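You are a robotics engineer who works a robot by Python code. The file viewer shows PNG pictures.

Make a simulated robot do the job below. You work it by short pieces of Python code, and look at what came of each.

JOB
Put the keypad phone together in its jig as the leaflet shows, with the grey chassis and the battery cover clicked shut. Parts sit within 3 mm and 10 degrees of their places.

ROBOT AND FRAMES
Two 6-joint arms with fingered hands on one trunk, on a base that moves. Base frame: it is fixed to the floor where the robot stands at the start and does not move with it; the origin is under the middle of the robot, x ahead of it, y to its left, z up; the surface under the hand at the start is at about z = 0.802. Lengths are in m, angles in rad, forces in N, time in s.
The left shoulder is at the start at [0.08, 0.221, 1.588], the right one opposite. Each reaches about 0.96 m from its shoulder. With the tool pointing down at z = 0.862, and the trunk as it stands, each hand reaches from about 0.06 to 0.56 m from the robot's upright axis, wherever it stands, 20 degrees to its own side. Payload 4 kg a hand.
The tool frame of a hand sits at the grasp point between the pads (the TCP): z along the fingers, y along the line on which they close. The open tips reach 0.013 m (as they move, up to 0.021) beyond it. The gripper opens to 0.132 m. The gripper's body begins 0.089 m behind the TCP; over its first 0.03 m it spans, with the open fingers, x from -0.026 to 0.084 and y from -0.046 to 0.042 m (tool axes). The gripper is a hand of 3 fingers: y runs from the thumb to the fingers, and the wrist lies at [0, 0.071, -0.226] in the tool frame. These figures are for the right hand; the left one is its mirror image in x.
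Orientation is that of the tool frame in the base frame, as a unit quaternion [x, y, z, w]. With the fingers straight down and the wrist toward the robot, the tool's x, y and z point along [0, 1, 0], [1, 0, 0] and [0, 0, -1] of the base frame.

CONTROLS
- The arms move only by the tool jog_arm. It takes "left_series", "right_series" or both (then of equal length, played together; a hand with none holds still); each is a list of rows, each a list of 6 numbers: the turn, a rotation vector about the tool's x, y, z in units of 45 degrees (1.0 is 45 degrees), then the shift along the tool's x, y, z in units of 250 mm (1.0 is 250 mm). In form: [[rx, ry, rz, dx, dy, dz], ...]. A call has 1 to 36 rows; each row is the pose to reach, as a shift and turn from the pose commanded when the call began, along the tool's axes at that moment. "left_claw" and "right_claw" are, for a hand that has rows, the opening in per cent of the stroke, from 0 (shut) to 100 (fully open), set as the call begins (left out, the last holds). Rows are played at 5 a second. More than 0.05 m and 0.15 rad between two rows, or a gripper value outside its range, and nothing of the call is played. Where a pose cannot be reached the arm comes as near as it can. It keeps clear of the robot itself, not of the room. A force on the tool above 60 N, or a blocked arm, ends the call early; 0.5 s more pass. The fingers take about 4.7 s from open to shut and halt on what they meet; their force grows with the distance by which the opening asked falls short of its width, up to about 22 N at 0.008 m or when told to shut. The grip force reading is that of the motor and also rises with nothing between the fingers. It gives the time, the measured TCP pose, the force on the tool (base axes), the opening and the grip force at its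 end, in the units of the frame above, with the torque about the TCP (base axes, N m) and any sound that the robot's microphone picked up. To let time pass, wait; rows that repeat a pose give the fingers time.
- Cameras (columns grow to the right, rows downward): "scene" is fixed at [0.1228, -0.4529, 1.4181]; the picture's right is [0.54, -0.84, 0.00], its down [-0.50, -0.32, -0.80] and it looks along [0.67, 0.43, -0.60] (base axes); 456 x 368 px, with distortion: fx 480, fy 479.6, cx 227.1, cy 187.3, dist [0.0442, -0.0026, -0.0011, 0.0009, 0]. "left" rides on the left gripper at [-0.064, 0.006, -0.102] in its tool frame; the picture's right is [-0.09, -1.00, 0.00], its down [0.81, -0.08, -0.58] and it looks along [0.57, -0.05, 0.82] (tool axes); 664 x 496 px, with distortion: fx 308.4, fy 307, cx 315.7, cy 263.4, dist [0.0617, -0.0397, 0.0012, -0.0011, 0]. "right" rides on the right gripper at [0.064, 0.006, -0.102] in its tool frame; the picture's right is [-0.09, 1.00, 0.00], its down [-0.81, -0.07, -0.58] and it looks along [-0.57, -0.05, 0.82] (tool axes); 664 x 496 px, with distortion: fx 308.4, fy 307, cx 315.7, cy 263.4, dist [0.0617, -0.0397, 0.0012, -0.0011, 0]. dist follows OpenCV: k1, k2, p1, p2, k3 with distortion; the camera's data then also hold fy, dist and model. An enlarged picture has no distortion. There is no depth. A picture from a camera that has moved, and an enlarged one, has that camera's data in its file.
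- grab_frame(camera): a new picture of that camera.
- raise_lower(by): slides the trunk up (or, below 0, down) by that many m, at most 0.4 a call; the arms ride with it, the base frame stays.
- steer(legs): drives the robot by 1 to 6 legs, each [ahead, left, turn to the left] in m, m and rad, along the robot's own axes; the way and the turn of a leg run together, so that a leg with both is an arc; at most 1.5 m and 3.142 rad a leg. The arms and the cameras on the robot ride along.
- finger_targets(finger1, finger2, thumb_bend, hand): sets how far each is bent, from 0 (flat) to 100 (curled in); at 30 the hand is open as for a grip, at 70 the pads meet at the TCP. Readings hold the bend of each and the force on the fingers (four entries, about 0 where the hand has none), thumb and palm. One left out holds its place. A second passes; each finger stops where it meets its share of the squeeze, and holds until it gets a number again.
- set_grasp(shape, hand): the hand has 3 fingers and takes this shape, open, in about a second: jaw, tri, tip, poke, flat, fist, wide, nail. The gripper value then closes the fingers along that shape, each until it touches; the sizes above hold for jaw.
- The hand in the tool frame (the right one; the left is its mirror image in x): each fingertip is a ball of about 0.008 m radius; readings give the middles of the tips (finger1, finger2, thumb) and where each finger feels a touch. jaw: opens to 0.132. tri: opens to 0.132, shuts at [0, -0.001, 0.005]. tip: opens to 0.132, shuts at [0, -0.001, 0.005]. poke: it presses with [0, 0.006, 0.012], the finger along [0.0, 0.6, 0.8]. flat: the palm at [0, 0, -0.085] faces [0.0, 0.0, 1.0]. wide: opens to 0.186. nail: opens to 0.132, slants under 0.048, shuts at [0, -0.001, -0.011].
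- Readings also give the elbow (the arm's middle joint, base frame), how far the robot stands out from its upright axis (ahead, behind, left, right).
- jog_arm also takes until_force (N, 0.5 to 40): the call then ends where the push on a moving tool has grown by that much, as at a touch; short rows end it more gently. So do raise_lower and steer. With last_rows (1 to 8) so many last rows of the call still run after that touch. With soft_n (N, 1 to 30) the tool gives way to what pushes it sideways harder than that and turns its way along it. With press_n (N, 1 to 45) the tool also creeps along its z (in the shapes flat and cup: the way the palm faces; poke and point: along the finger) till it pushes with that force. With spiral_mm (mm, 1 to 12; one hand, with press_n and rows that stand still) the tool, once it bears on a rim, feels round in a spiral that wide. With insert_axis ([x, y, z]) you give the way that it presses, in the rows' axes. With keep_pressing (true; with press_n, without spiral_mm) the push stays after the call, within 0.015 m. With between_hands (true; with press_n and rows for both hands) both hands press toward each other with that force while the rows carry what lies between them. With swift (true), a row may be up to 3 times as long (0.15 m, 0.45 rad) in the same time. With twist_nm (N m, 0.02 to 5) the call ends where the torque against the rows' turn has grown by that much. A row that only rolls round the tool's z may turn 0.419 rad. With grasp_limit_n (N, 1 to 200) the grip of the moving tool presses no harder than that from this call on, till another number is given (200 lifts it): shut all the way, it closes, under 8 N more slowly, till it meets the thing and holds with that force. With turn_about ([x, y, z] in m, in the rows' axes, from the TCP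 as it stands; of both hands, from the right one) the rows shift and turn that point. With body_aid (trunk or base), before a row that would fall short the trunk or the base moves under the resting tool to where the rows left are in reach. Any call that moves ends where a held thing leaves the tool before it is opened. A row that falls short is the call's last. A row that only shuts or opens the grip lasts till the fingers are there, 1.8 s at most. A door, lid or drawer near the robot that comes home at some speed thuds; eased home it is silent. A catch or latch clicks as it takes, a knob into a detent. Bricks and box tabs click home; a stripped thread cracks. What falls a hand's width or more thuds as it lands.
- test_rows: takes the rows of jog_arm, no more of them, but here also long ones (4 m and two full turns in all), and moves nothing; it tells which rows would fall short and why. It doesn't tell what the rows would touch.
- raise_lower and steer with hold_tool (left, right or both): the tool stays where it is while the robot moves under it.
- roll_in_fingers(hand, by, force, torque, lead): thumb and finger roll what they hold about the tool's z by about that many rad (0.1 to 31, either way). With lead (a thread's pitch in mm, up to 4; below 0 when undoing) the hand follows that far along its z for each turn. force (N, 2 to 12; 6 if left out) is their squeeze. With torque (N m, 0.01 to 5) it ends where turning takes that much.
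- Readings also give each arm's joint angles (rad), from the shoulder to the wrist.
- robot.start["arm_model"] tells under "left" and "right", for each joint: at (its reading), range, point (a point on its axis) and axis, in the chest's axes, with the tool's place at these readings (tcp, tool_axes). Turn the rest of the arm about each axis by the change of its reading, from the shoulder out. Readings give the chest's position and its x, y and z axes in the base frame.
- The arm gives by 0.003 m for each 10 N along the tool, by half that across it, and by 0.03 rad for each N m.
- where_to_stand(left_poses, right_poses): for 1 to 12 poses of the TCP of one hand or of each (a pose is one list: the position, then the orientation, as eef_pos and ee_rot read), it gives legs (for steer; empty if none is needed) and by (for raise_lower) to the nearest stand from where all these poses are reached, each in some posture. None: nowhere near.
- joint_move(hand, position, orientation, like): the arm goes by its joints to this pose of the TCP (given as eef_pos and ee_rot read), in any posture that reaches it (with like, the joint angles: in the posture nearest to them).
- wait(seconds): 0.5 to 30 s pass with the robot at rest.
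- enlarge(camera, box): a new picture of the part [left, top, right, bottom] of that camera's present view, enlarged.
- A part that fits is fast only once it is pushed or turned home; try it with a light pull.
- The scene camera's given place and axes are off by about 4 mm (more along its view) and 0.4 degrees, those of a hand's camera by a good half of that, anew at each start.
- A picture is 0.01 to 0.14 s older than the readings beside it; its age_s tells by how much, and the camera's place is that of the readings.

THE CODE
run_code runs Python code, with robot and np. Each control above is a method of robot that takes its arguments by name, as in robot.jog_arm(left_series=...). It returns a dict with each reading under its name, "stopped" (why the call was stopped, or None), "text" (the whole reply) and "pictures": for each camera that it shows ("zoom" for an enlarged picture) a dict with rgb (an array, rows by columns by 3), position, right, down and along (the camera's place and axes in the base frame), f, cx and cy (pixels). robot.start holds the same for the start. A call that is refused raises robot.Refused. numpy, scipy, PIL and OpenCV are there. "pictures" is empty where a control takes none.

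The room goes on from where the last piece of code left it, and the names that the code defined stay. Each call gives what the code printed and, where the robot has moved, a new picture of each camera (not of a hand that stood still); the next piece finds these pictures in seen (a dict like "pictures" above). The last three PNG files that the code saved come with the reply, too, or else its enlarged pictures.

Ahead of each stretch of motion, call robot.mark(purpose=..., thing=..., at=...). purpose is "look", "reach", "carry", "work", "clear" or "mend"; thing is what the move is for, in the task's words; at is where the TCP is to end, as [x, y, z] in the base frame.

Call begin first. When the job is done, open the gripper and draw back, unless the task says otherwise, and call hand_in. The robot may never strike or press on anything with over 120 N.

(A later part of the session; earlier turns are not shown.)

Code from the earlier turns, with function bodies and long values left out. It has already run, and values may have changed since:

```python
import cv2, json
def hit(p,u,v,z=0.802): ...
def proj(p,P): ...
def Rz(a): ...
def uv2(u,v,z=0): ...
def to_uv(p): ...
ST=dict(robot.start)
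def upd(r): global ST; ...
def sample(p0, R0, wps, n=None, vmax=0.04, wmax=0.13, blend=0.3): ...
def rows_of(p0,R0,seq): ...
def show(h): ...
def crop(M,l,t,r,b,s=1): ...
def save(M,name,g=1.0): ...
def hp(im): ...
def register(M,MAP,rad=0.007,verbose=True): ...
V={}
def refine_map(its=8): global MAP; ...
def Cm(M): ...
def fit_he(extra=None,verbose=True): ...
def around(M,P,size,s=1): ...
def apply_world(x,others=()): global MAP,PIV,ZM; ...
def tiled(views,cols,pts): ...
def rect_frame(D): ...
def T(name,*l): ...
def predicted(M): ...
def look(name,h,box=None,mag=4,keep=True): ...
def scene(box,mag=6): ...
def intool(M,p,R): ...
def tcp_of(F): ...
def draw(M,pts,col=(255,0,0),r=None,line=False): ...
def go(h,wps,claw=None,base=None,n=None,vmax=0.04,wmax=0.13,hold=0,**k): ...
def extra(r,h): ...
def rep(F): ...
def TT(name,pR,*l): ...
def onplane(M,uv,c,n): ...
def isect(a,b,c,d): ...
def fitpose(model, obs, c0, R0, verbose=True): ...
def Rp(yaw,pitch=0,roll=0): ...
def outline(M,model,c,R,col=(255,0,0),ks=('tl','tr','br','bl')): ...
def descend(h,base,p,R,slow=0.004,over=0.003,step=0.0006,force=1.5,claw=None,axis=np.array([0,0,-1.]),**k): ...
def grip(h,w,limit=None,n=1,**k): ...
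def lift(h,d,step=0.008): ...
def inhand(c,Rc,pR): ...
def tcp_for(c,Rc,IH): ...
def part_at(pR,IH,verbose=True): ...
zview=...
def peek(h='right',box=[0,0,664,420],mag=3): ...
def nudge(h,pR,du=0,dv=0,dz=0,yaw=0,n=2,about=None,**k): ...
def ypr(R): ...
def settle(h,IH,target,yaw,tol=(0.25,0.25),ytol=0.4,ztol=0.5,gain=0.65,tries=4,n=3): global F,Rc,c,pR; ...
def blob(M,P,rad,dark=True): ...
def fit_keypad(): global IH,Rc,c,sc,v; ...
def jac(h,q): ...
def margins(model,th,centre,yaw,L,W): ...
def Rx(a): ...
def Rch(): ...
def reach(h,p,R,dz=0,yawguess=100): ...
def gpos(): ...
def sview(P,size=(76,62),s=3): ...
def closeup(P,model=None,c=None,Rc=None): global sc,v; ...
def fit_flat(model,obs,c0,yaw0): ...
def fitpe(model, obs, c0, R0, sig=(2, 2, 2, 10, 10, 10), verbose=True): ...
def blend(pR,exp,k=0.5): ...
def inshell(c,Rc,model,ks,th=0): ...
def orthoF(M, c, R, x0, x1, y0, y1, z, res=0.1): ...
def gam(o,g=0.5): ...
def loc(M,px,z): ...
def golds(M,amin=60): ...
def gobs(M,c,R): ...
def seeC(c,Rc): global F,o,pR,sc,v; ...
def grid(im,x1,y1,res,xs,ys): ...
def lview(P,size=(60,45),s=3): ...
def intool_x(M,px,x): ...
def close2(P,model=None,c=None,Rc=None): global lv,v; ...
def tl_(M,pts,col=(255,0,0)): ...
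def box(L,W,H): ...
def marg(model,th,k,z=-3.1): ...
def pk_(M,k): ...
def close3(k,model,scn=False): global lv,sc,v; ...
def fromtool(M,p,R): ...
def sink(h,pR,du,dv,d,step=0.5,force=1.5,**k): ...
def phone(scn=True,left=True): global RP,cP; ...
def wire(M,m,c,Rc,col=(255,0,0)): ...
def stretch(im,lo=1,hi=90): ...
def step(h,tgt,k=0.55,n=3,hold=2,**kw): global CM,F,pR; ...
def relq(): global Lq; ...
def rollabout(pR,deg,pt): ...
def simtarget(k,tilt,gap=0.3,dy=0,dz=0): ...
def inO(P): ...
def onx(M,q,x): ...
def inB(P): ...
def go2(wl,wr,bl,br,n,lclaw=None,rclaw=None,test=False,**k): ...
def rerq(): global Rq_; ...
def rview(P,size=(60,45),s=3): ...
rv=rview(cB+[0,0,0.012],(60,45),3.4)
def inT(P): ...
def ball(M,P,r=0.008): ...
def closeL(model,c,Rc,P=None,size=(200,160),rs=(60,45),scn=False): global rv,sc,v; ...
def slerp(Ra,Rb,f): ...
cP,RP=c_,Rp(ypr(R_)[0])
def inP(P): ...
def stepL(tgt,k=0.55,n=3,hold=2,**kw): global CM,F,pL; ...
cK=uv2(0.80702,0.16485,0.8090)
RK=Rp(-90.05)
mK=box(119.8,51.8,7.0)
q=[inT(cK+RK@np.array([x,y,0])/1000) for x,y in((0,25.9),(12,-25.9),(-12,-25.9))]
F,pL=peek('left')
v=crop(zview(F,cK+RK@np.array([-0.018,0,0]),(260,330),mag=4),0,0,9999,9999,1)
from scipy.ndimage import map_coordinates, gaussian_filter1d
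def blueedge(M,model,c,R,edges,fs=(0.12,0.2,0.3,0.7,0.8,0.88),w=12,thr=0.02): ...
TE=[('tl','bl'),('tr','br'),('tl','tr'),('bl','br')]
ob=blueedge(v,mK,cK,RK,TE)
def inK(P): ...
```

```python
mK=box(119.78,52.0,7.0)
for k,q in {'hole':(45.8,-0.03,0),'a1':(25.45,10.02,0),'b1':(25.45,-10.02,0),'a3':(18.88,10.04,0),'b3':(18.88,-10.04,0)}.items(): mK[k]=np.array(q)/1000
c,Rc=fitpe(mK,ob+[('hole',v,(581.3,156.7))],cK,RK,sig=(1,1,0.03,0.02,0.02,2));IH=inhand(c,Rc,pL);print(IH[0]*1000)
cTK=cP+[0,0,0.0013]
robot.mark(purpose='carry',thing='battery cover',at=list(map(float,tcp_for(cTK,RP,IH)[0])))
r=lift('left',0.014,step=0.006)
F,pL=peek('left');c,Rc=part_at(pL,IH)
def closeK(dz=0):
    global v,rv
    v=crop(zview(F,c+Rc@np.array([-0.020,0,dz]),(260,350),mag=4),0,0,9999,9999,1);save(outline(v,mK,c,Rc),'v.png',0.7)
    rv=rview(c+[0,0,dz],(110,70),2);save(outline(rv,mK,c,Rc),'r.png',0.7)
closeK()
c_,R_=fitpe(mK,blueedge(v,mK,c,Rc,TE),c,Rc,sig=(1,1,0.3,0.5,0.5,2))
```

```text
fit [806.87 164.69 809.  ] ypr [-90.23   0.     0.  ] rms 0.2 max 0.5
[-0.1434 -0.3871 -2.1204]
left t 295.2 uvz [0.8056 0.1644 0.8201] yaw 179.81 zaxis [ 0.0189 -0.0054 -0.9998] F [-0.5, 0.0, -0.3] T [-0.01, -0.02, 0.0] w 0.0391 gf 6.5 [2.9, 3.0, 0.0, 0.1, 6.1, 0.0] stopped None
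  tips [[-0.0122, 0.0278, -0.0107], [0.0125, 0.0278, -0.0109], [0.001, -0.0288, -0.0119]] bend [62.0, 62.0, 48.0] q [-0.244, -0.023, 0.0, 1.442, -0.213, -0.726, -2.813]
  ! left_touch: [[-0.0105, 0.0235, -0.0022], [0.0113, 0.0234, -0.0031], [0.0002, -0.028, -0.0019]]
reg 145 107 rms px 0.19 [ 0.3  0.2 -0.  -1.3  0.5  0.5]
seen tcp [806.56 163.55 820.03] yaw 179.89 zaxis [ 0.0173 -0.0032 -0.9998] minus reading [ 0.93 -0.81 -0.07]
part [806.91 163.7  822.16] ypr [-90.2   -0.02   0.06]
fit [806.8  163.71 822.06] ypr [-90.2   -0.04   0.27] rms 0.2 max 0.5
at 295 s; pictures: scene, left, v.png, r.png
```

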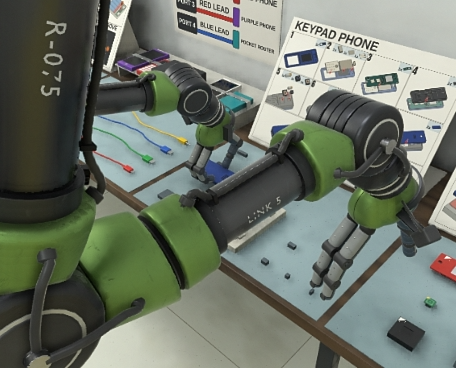

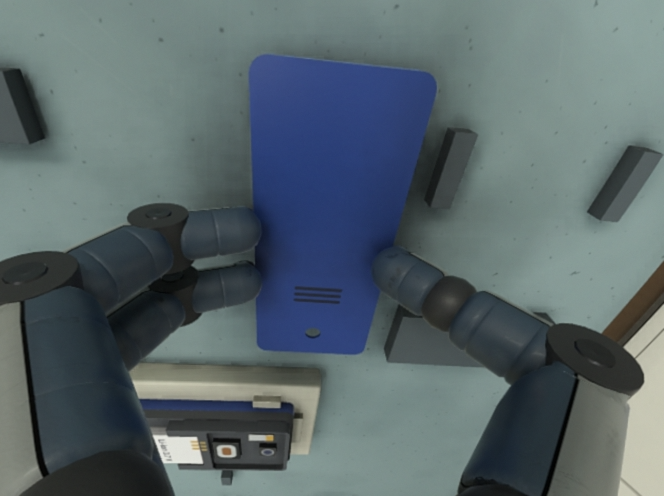

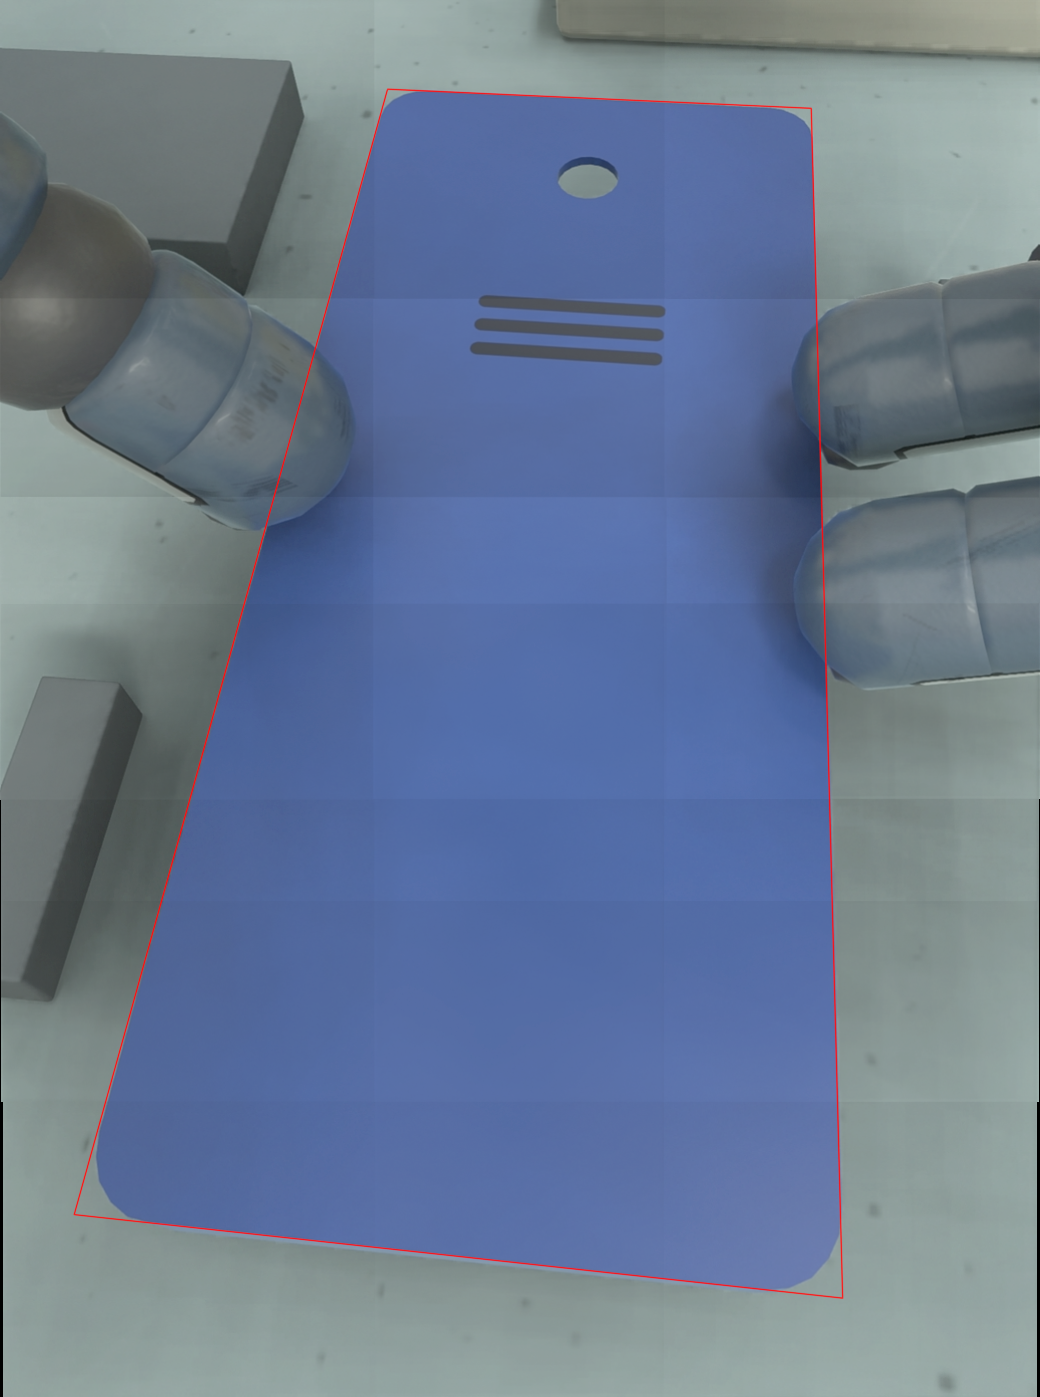

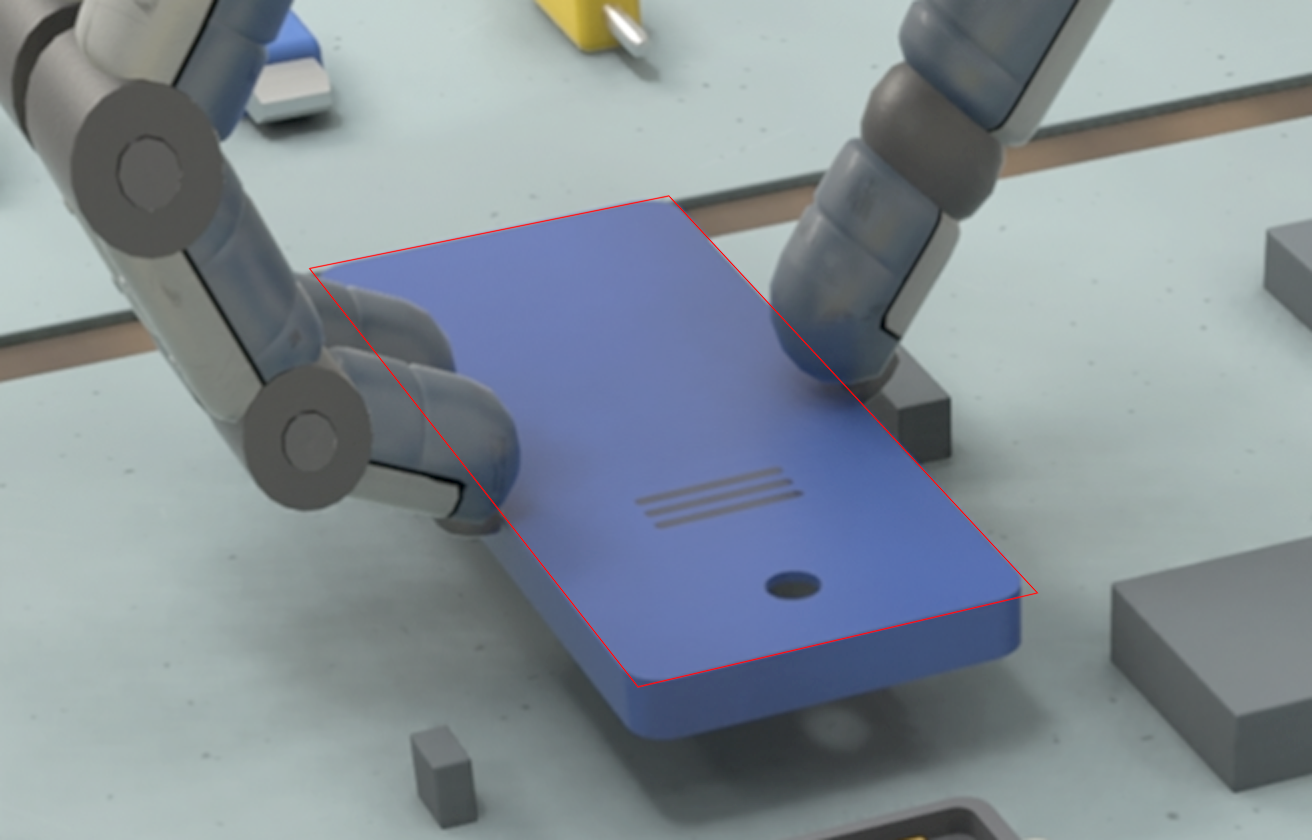

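```python
IH=inhand(c_,R_,pL);c,Rc=c_,R_
rp=rview(cP,(130,70),1.7);save(rp,'r.png',0.55)
lp=zview(F,cP+RP@np.array([0.02,0,0]),(220,110))
ims=[]
for M in (V['Lv138'],rp,lp):
    im=orthoF(M,cP,RP,-64,64,-30,30,0,res=0.1);im=(255*(im/255.)**0.5).astype(np.uint8).copy()
    for x in(-58,58): 
        for y0 in (100,480): cv2.line(im,(y0,int((64-x)*10)),(y0+20,int((64-x)*10)),(255,0,0),1)
    for y in(-24.1,24.1):
        for x0 in (120,400,700,1000,1140): cv2.line(im,(int(round((30-y)*10)),x0),(int(round((30-y)*10)),x0+20),(255,0,0),1)
    ims.append(im)
save(np.hstack(ims),'z.png')
og=gobs(V['Lv138'],cP,RP)+gobs(rp,cP,RP)+gobs(lp,cP,RP);print([o[0] for o in og])
```

```text
['g1', 'g2', 'g3', 'g1', 'g2', 'g3', 'q10', 'g1', 'g2', 'g3']
at 295 s; pictures: r.png, z.png
```

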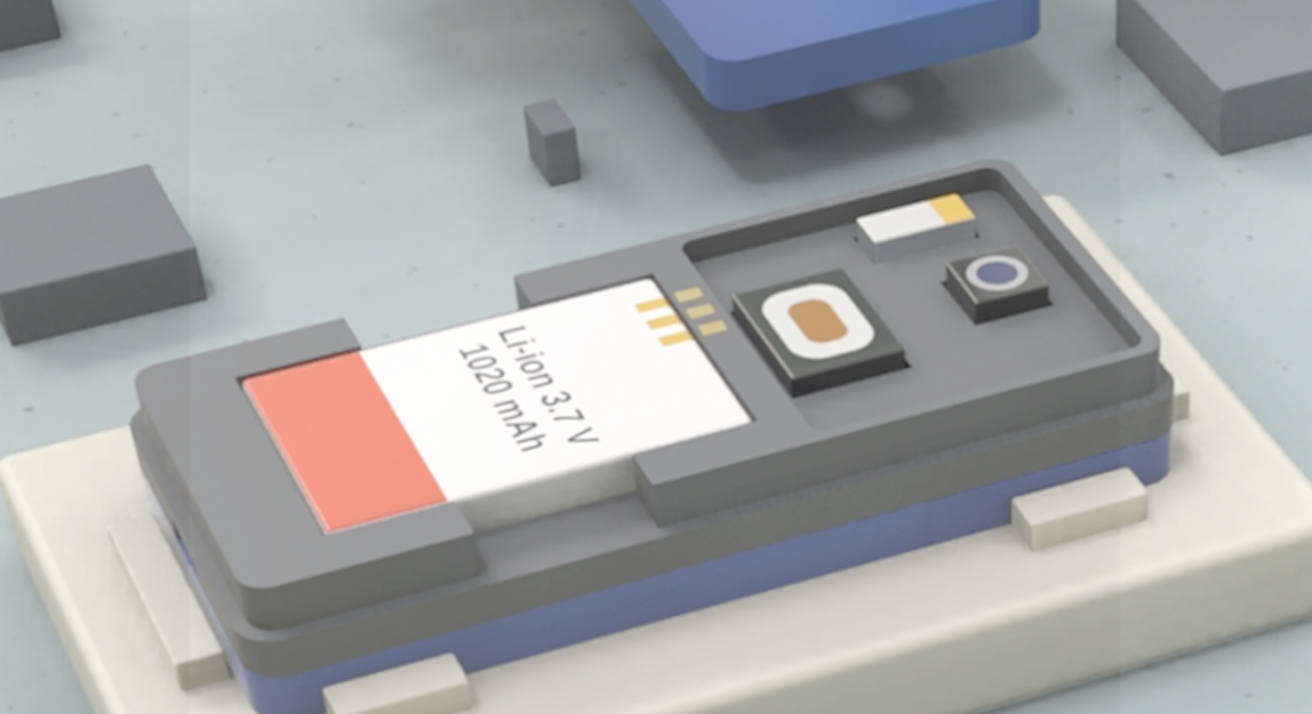

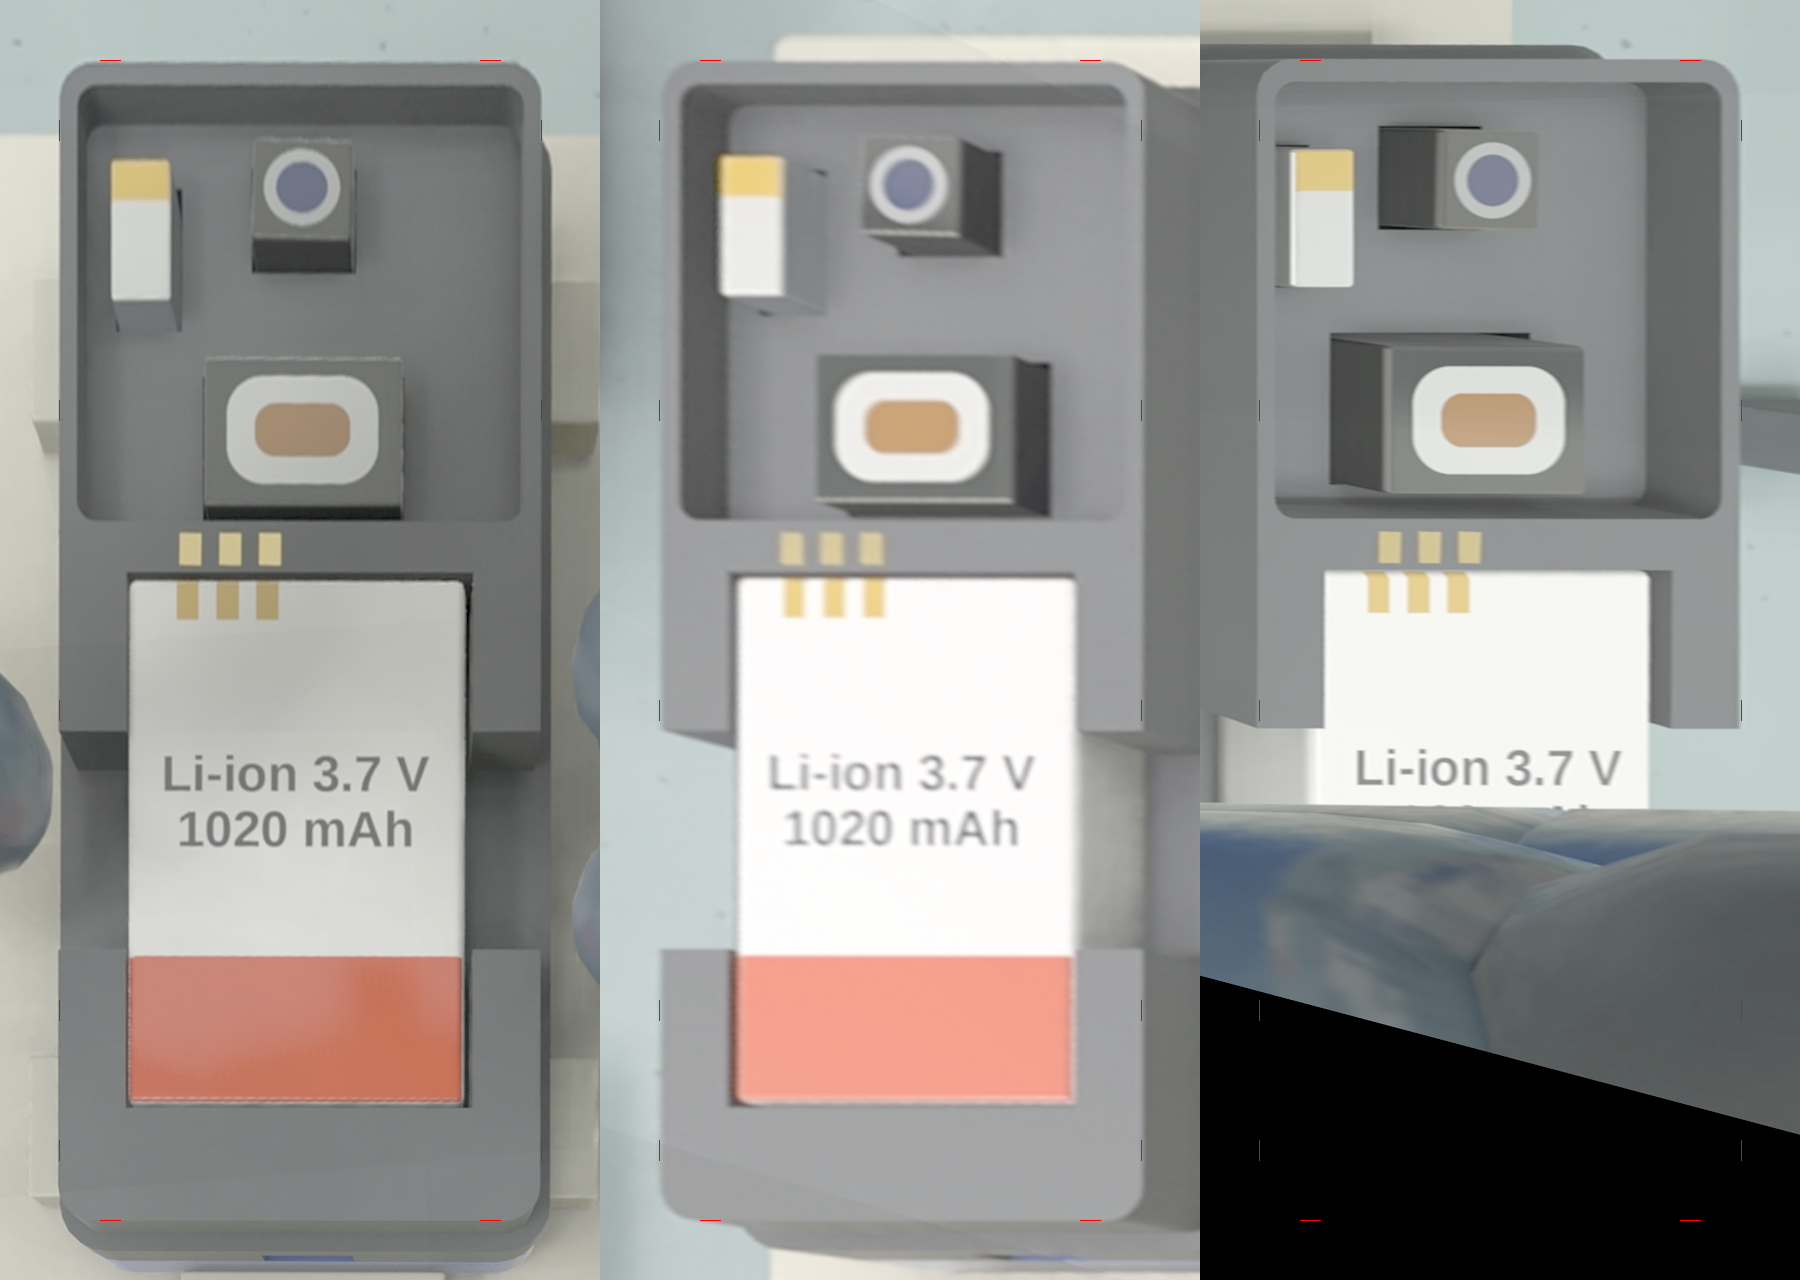

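```python
cP=cP+RP@np.array([-0.00005,-0.00003,-0.0001]);RP=Rp(ypr(RP)[0]-0.09);cTK=cP+[0,0,0.0013]
pT,RTt=tcp_for(cP+[0,0,0.0125],RP,IH);print(to_uv(pT)*1000,reach('left',pT,RTt,0,-90))
aim=pT+uv2(0.0008,-0.0012,0)
wps=[(pL[0]+uv2(-0.006,-0.012,0.034),slerp(pL[1],RTt,0.15),0.018),(aim+uv2(0.002,0.004,0.016),slerp(pL[1],RTt,0.98),0.025),(aim,RTt,0.006)]
S_=sample(*pL,wps)
for p_,R_ in S_: print((to_uv(p_)*1000).round(1),end=' ')
rows=rows_of(*pL,S_);tx=robot.test_rows(left_series=rows)['text'];print(len(rows),tx)
if 'every row' in tx:
    r=go('left',wps,base=pL)
    F,pL=peek('left');print('err',(to_uv(pL[0]-pT)*1000).round(2));CM=blend(pL,(aim,RTt),0.15)
    c,Rc=part_at(pL,IH);rerq();closeK(-0.005)
    c_,R_=fitpe(mK,blueedge(v,mK,c,Rc,TE),c,Rc,sig=(1,1,0.3,0.5,0.5,2))
    mU=box(116,48.2,5.7)
    save(outline(outline(v,mK,c,Rc),mU,cP,RP,(0,255,0)),'v.png',0.6);save(outline(outline(rv,mK,c,Rc),mU,cP,RP,(0,255,0)),'r.png',0.6)
```

```text
[741.4333  24.0865 843.1967] (array([-0.7 ,  0.28,  1.13, -0.56, -1.86, -0.94]), np.float64(0.0))
[805.6 161.7 825.2] [803.8 158.1 835.5] [800.5 151.1 847.4] [796.2 141.9 853.7] [791.1 130.7 854.9] [785.9 119.2 855.4] [780.7 107.7 855.9] [775.5  96.2 856.3] [770.3  84.6 856.8] [765.1  73.1 857.3] [759.9  61.6 857.8] [754.7  50.1 858.2] [749.6  38.7 858.6] [745.8  30.3 857.3] [743.7  25.8 853.8] [742.9  24.2 848.6] [742.5  23.3 845. ] [742.2  22.9 843.2] 18 every row is in reach
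left fingertips at the last pose, as now bent (base frame): [[0.718, -0.134, 0.853], [0.741, -0.138, 0.853], [0.74, -0.08, 0.855]]
left t 299.3 uvz [0.742  0.0215 0.8425] yaw -90.13 zaxis [ 0.0024  0.0183 -0.9998] F [-0.3, 0.5, 1.1] T [0.03, 0.0, 0.0] w 0.0391 gf 6.0 [2.9, 3.0, 0.0, 0.0, 6.0, 0.0] stopped None
  tips [[-0.0122, 0.0278, -0.0107], [0.0125, 0.0278, -0.0109], [0.001, -0.0288, -0.0119]] bend [62.0, 62.0, 48.0] q [-0.705, 0.271, 0.0, 1.143, -0.562, -1.862, -0.927]
  ! left_touch: [[-0.0114, 0.0241, -0.0033], [0.0129, 0.0244, -0.0034], [0.0003, -0.0271, -0.0012]]
reg 240 157 rms px 0.23 [-2.3  1.3 -0.2  1.1 -1.   2.6]
seen tcp [740.64  24.47 842.05] yaw -90.00 zaxis [ 0.0029  0.0167 -0.9999] minus reading [-1.37  2.93 -0.45]
err [-0.79  0.39 -1.15]
part [740.48  24.72 844.07] ypr [-0.08 -0.02  0.24]
reg 286 209 rms px 0.14 [-0.   0.2 -1.2 -0.3  0.1  1.8]
fit [740.51  24.69 844.03] ypr [-0.08 -0.04  0.32] rms 0.2 max 0.4
at 299 s; pictures: scene, left, v.png, r.png
```

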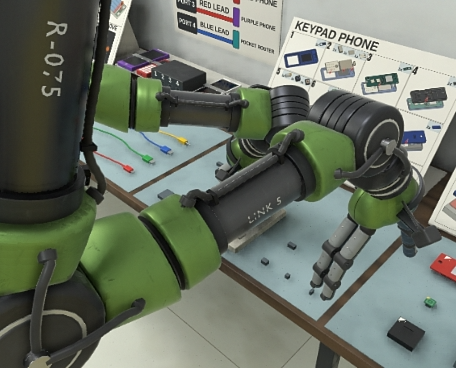

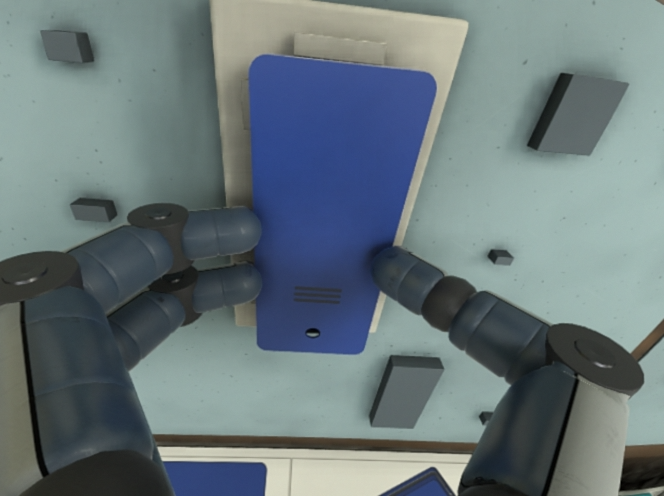

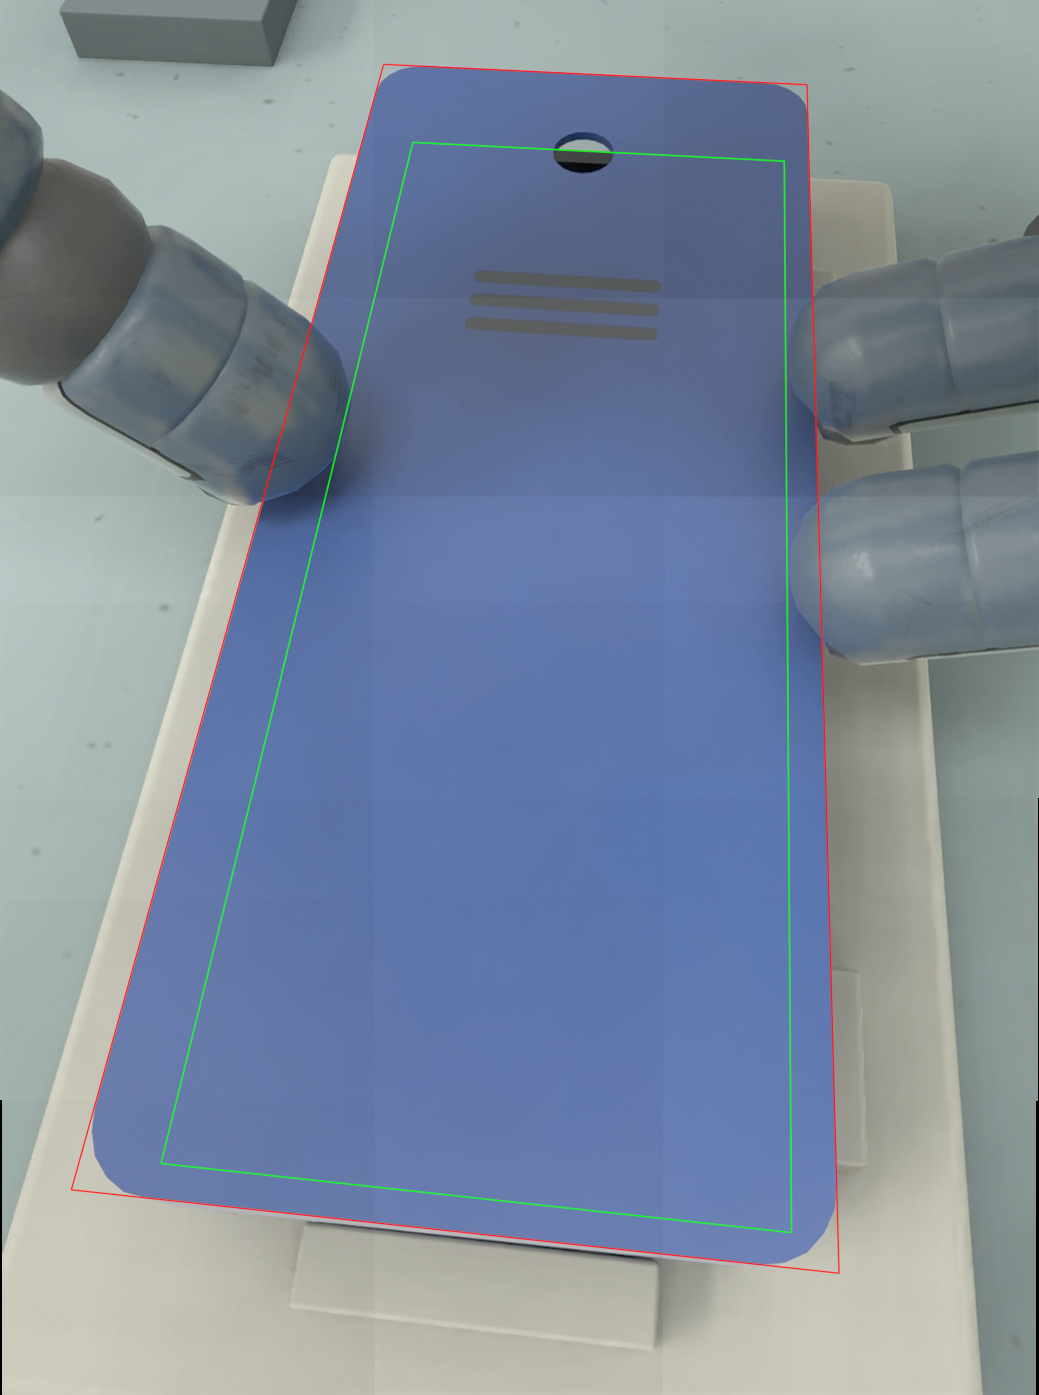

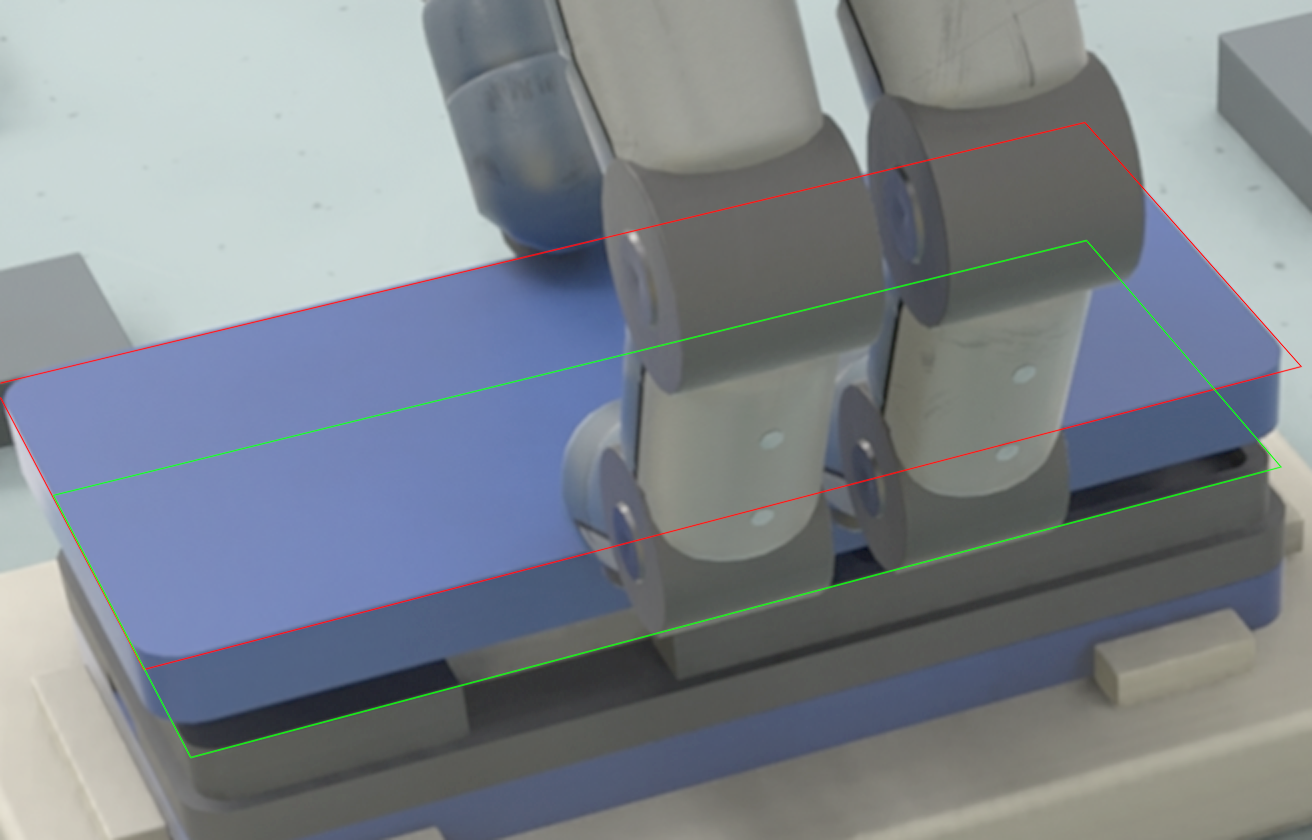

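```python
IH=inhand(c_,R_,pL)
def offK():
    global c,Rc,IH
    c,Rc=part_at(pL,IH,False);closeK(-0.004)
    c,Rc=fitpe(mK,blueedge(v,mK,c,Rc,TE),c,Rc,sig=(1,1,0.3,0.5,0.5,2));IH=inhand(c,Rc,pL)
    print('centre',inP(c),'corner offsets',[inP(c+Rc@mK['z'+k])-(mK[k]*1000).round(2) for k in('tl','tr','bl','br')])
    save(outline(v,mU,cP,RP,(0,255,0)),'v.png',0.6);save(rv,'r.png',0.6)
r=stepL(tcp_for(cP+[0,0,0.0082],RP,IH),n=3,until_force=1.5)
offK()
```

```text
left t 300.4 uvz [0.7415 0.0221 0.8392] yaw -90.13 zaxis [ 0.0024  0.0183 -0.9998] F [-0.3, -0.1, -0.3] T [0.02, 0.01, 0.0] w 0.0391 gf 6.3 [3.0, 3.0, 0.1, 0.0, 6.0, 0.0] stopped None
  tips [[-0.0122, 0.0278, -0.0107], [0.0125, 0.0278, -0.0109], [0.001, -0.0288, -0.0119]] bend [62.0, 62.0, 48.0] q [-0.705, 0.272, 0.0, 1.134, -0.56, -1.855, -0.923]
  ! left_mean force: [-0.13, -0.04, -0.02]
  ! left_touch: [[-0.0112, 0.0244, -0.0029], [0.0129, 0.0249, -0.0029], [0.0, -0.0283, -0.0021]]
  ! right_mean force: [-0.05, -0.19, -0.04]
reg 212 137 rms px 0.16 [-1.6  2.7 -0.1  0.7 -1.8  2.3]
seen tcp [740.96  24.57 839.83] yaw -90.00 zaxis [ 0.0031  0.0159 -0.9999] minus reading [-0.55  2.51  0.63]
err [-0.45  0.45  0.89]
fit [740.82  24.78 841.8 ] ypr [-0.08 -0.06  0.29] rms 0.2 max 0.5
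centre [-0.46  0.44  9.08] corner offsets [array([-0.51,  0.63,  2.27]), array([-0.38,  0.63,  2.01]), array([-0.51,  0.32,  2.14]), array([-0.38,  0.32,  1.89])]
at 300 s; pictures: scene, v.png, r.png
```

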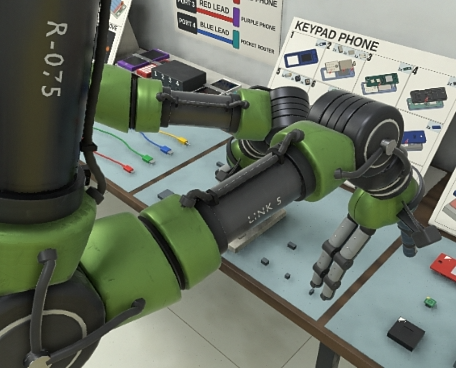

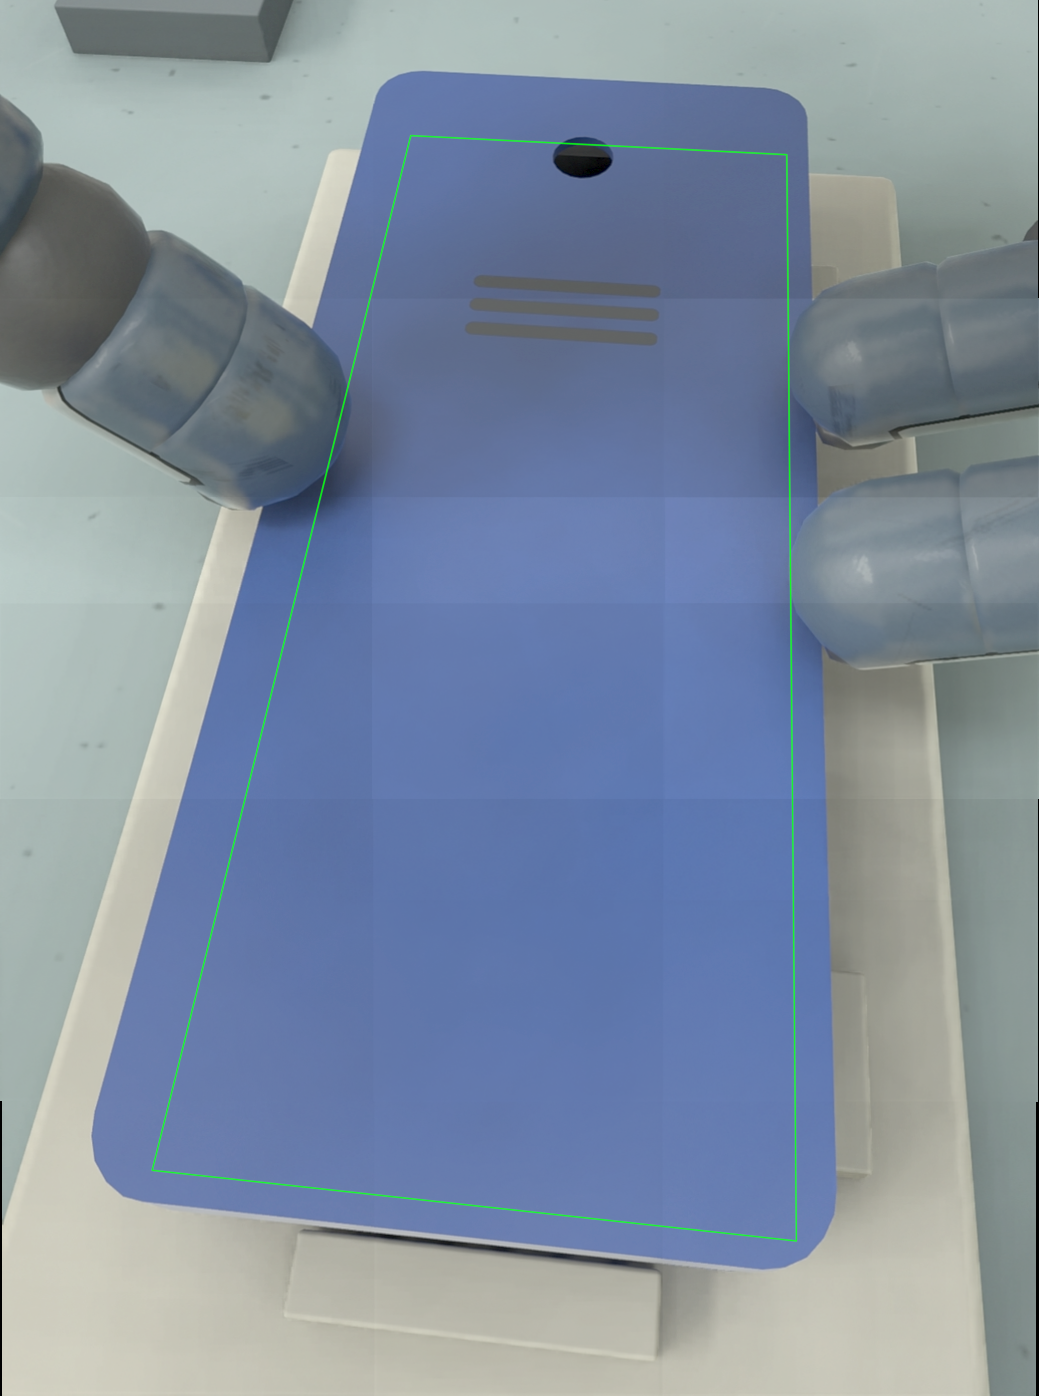

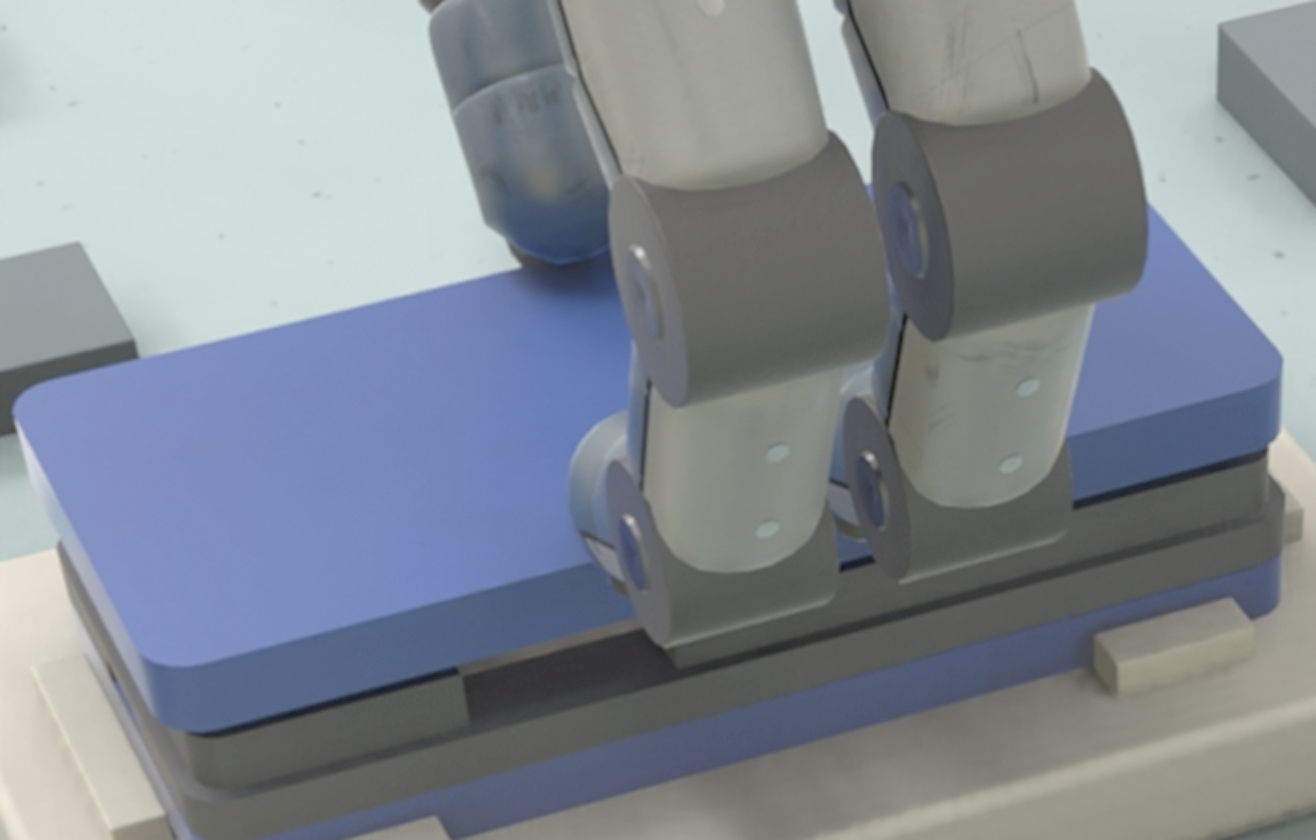

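```python
Rn=Rz(-0.15)@pL[1]
seq=[(pL[0]+uv2(0.5,-0.5,-z)/1000,Rn) for z in [0.3,0.9,1.5,2.1,2.7,3.4,4.2,5.0,5.8,6.5,7.1,7.7]]
r=upd(robot.jog_arm(until_force=2.0,left_series=rows_of(*pL,seq)));show('left');extra(r,'left');print([l for l in r['text'].split('\n') if 'heard' in l])
F,pL=peek('left');offK()
```

```text
left t 303.3 uvz [0.7435 0.0228 0.8327] yaw -90.35 zaxis [ 0.0069  0.0126 -0.9999] F [0.0, 0.1, 0.5] T [0.0, -0.01, 0.01] w 0.0366 gf 6.0 [4.3, 0.1, 0.1, 0.0, 4.5, 0.0] stopped stopped in row 12 (left hand): the force on the tool changed by as much as was asked; the commanded pose now lies on the row's line, as far along as the tool got
  tips [[-0.012, 0.0282, -0.011], [0.0119, 0.0223, -0.0125], [-0.0002, -0.0271, -0.011]] bend [62.0, 66.0, 48.0] q [-0.703, 0.278, 0.0, 1.108, -0.559, -1.833, -0.916]
  ! left_touch: [[-0.0108, 0.0244, -0.0032], -, [-0.0024, -0.0271, -0.001]]
  ! stopped in row 12 (left hand): the force on the tool changed by as much as was asked; the commanded pose now lies on the row's line, as far along as the tool got
[]
reg 197 122 rms px 0.20 [-1.8  2.9  0.3  0.1 -0.4 -0.3]
seen tcp [741.84  24.59 833.51] yaw -90.29 zaxis [ 0.005   0.0125 -0.9999] minus reading [-1.66  1.76  0.81]
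fit [741.8   24.07 835.14] ypr [-0.8   0.26 -0.32] rms 0.3 max 0.5
centre [ 0.52 -0.27  2.42] corner offsets [array([ 0.75, -0.91, -5.  ]), array([ 0.23, -0.91, -4.71]), array([ 0.76,  0.29, -4.45]), array([ 0.24,  0.29, -4.16])]
at 303 s; pictures: scene, left, v.png, r.png
```

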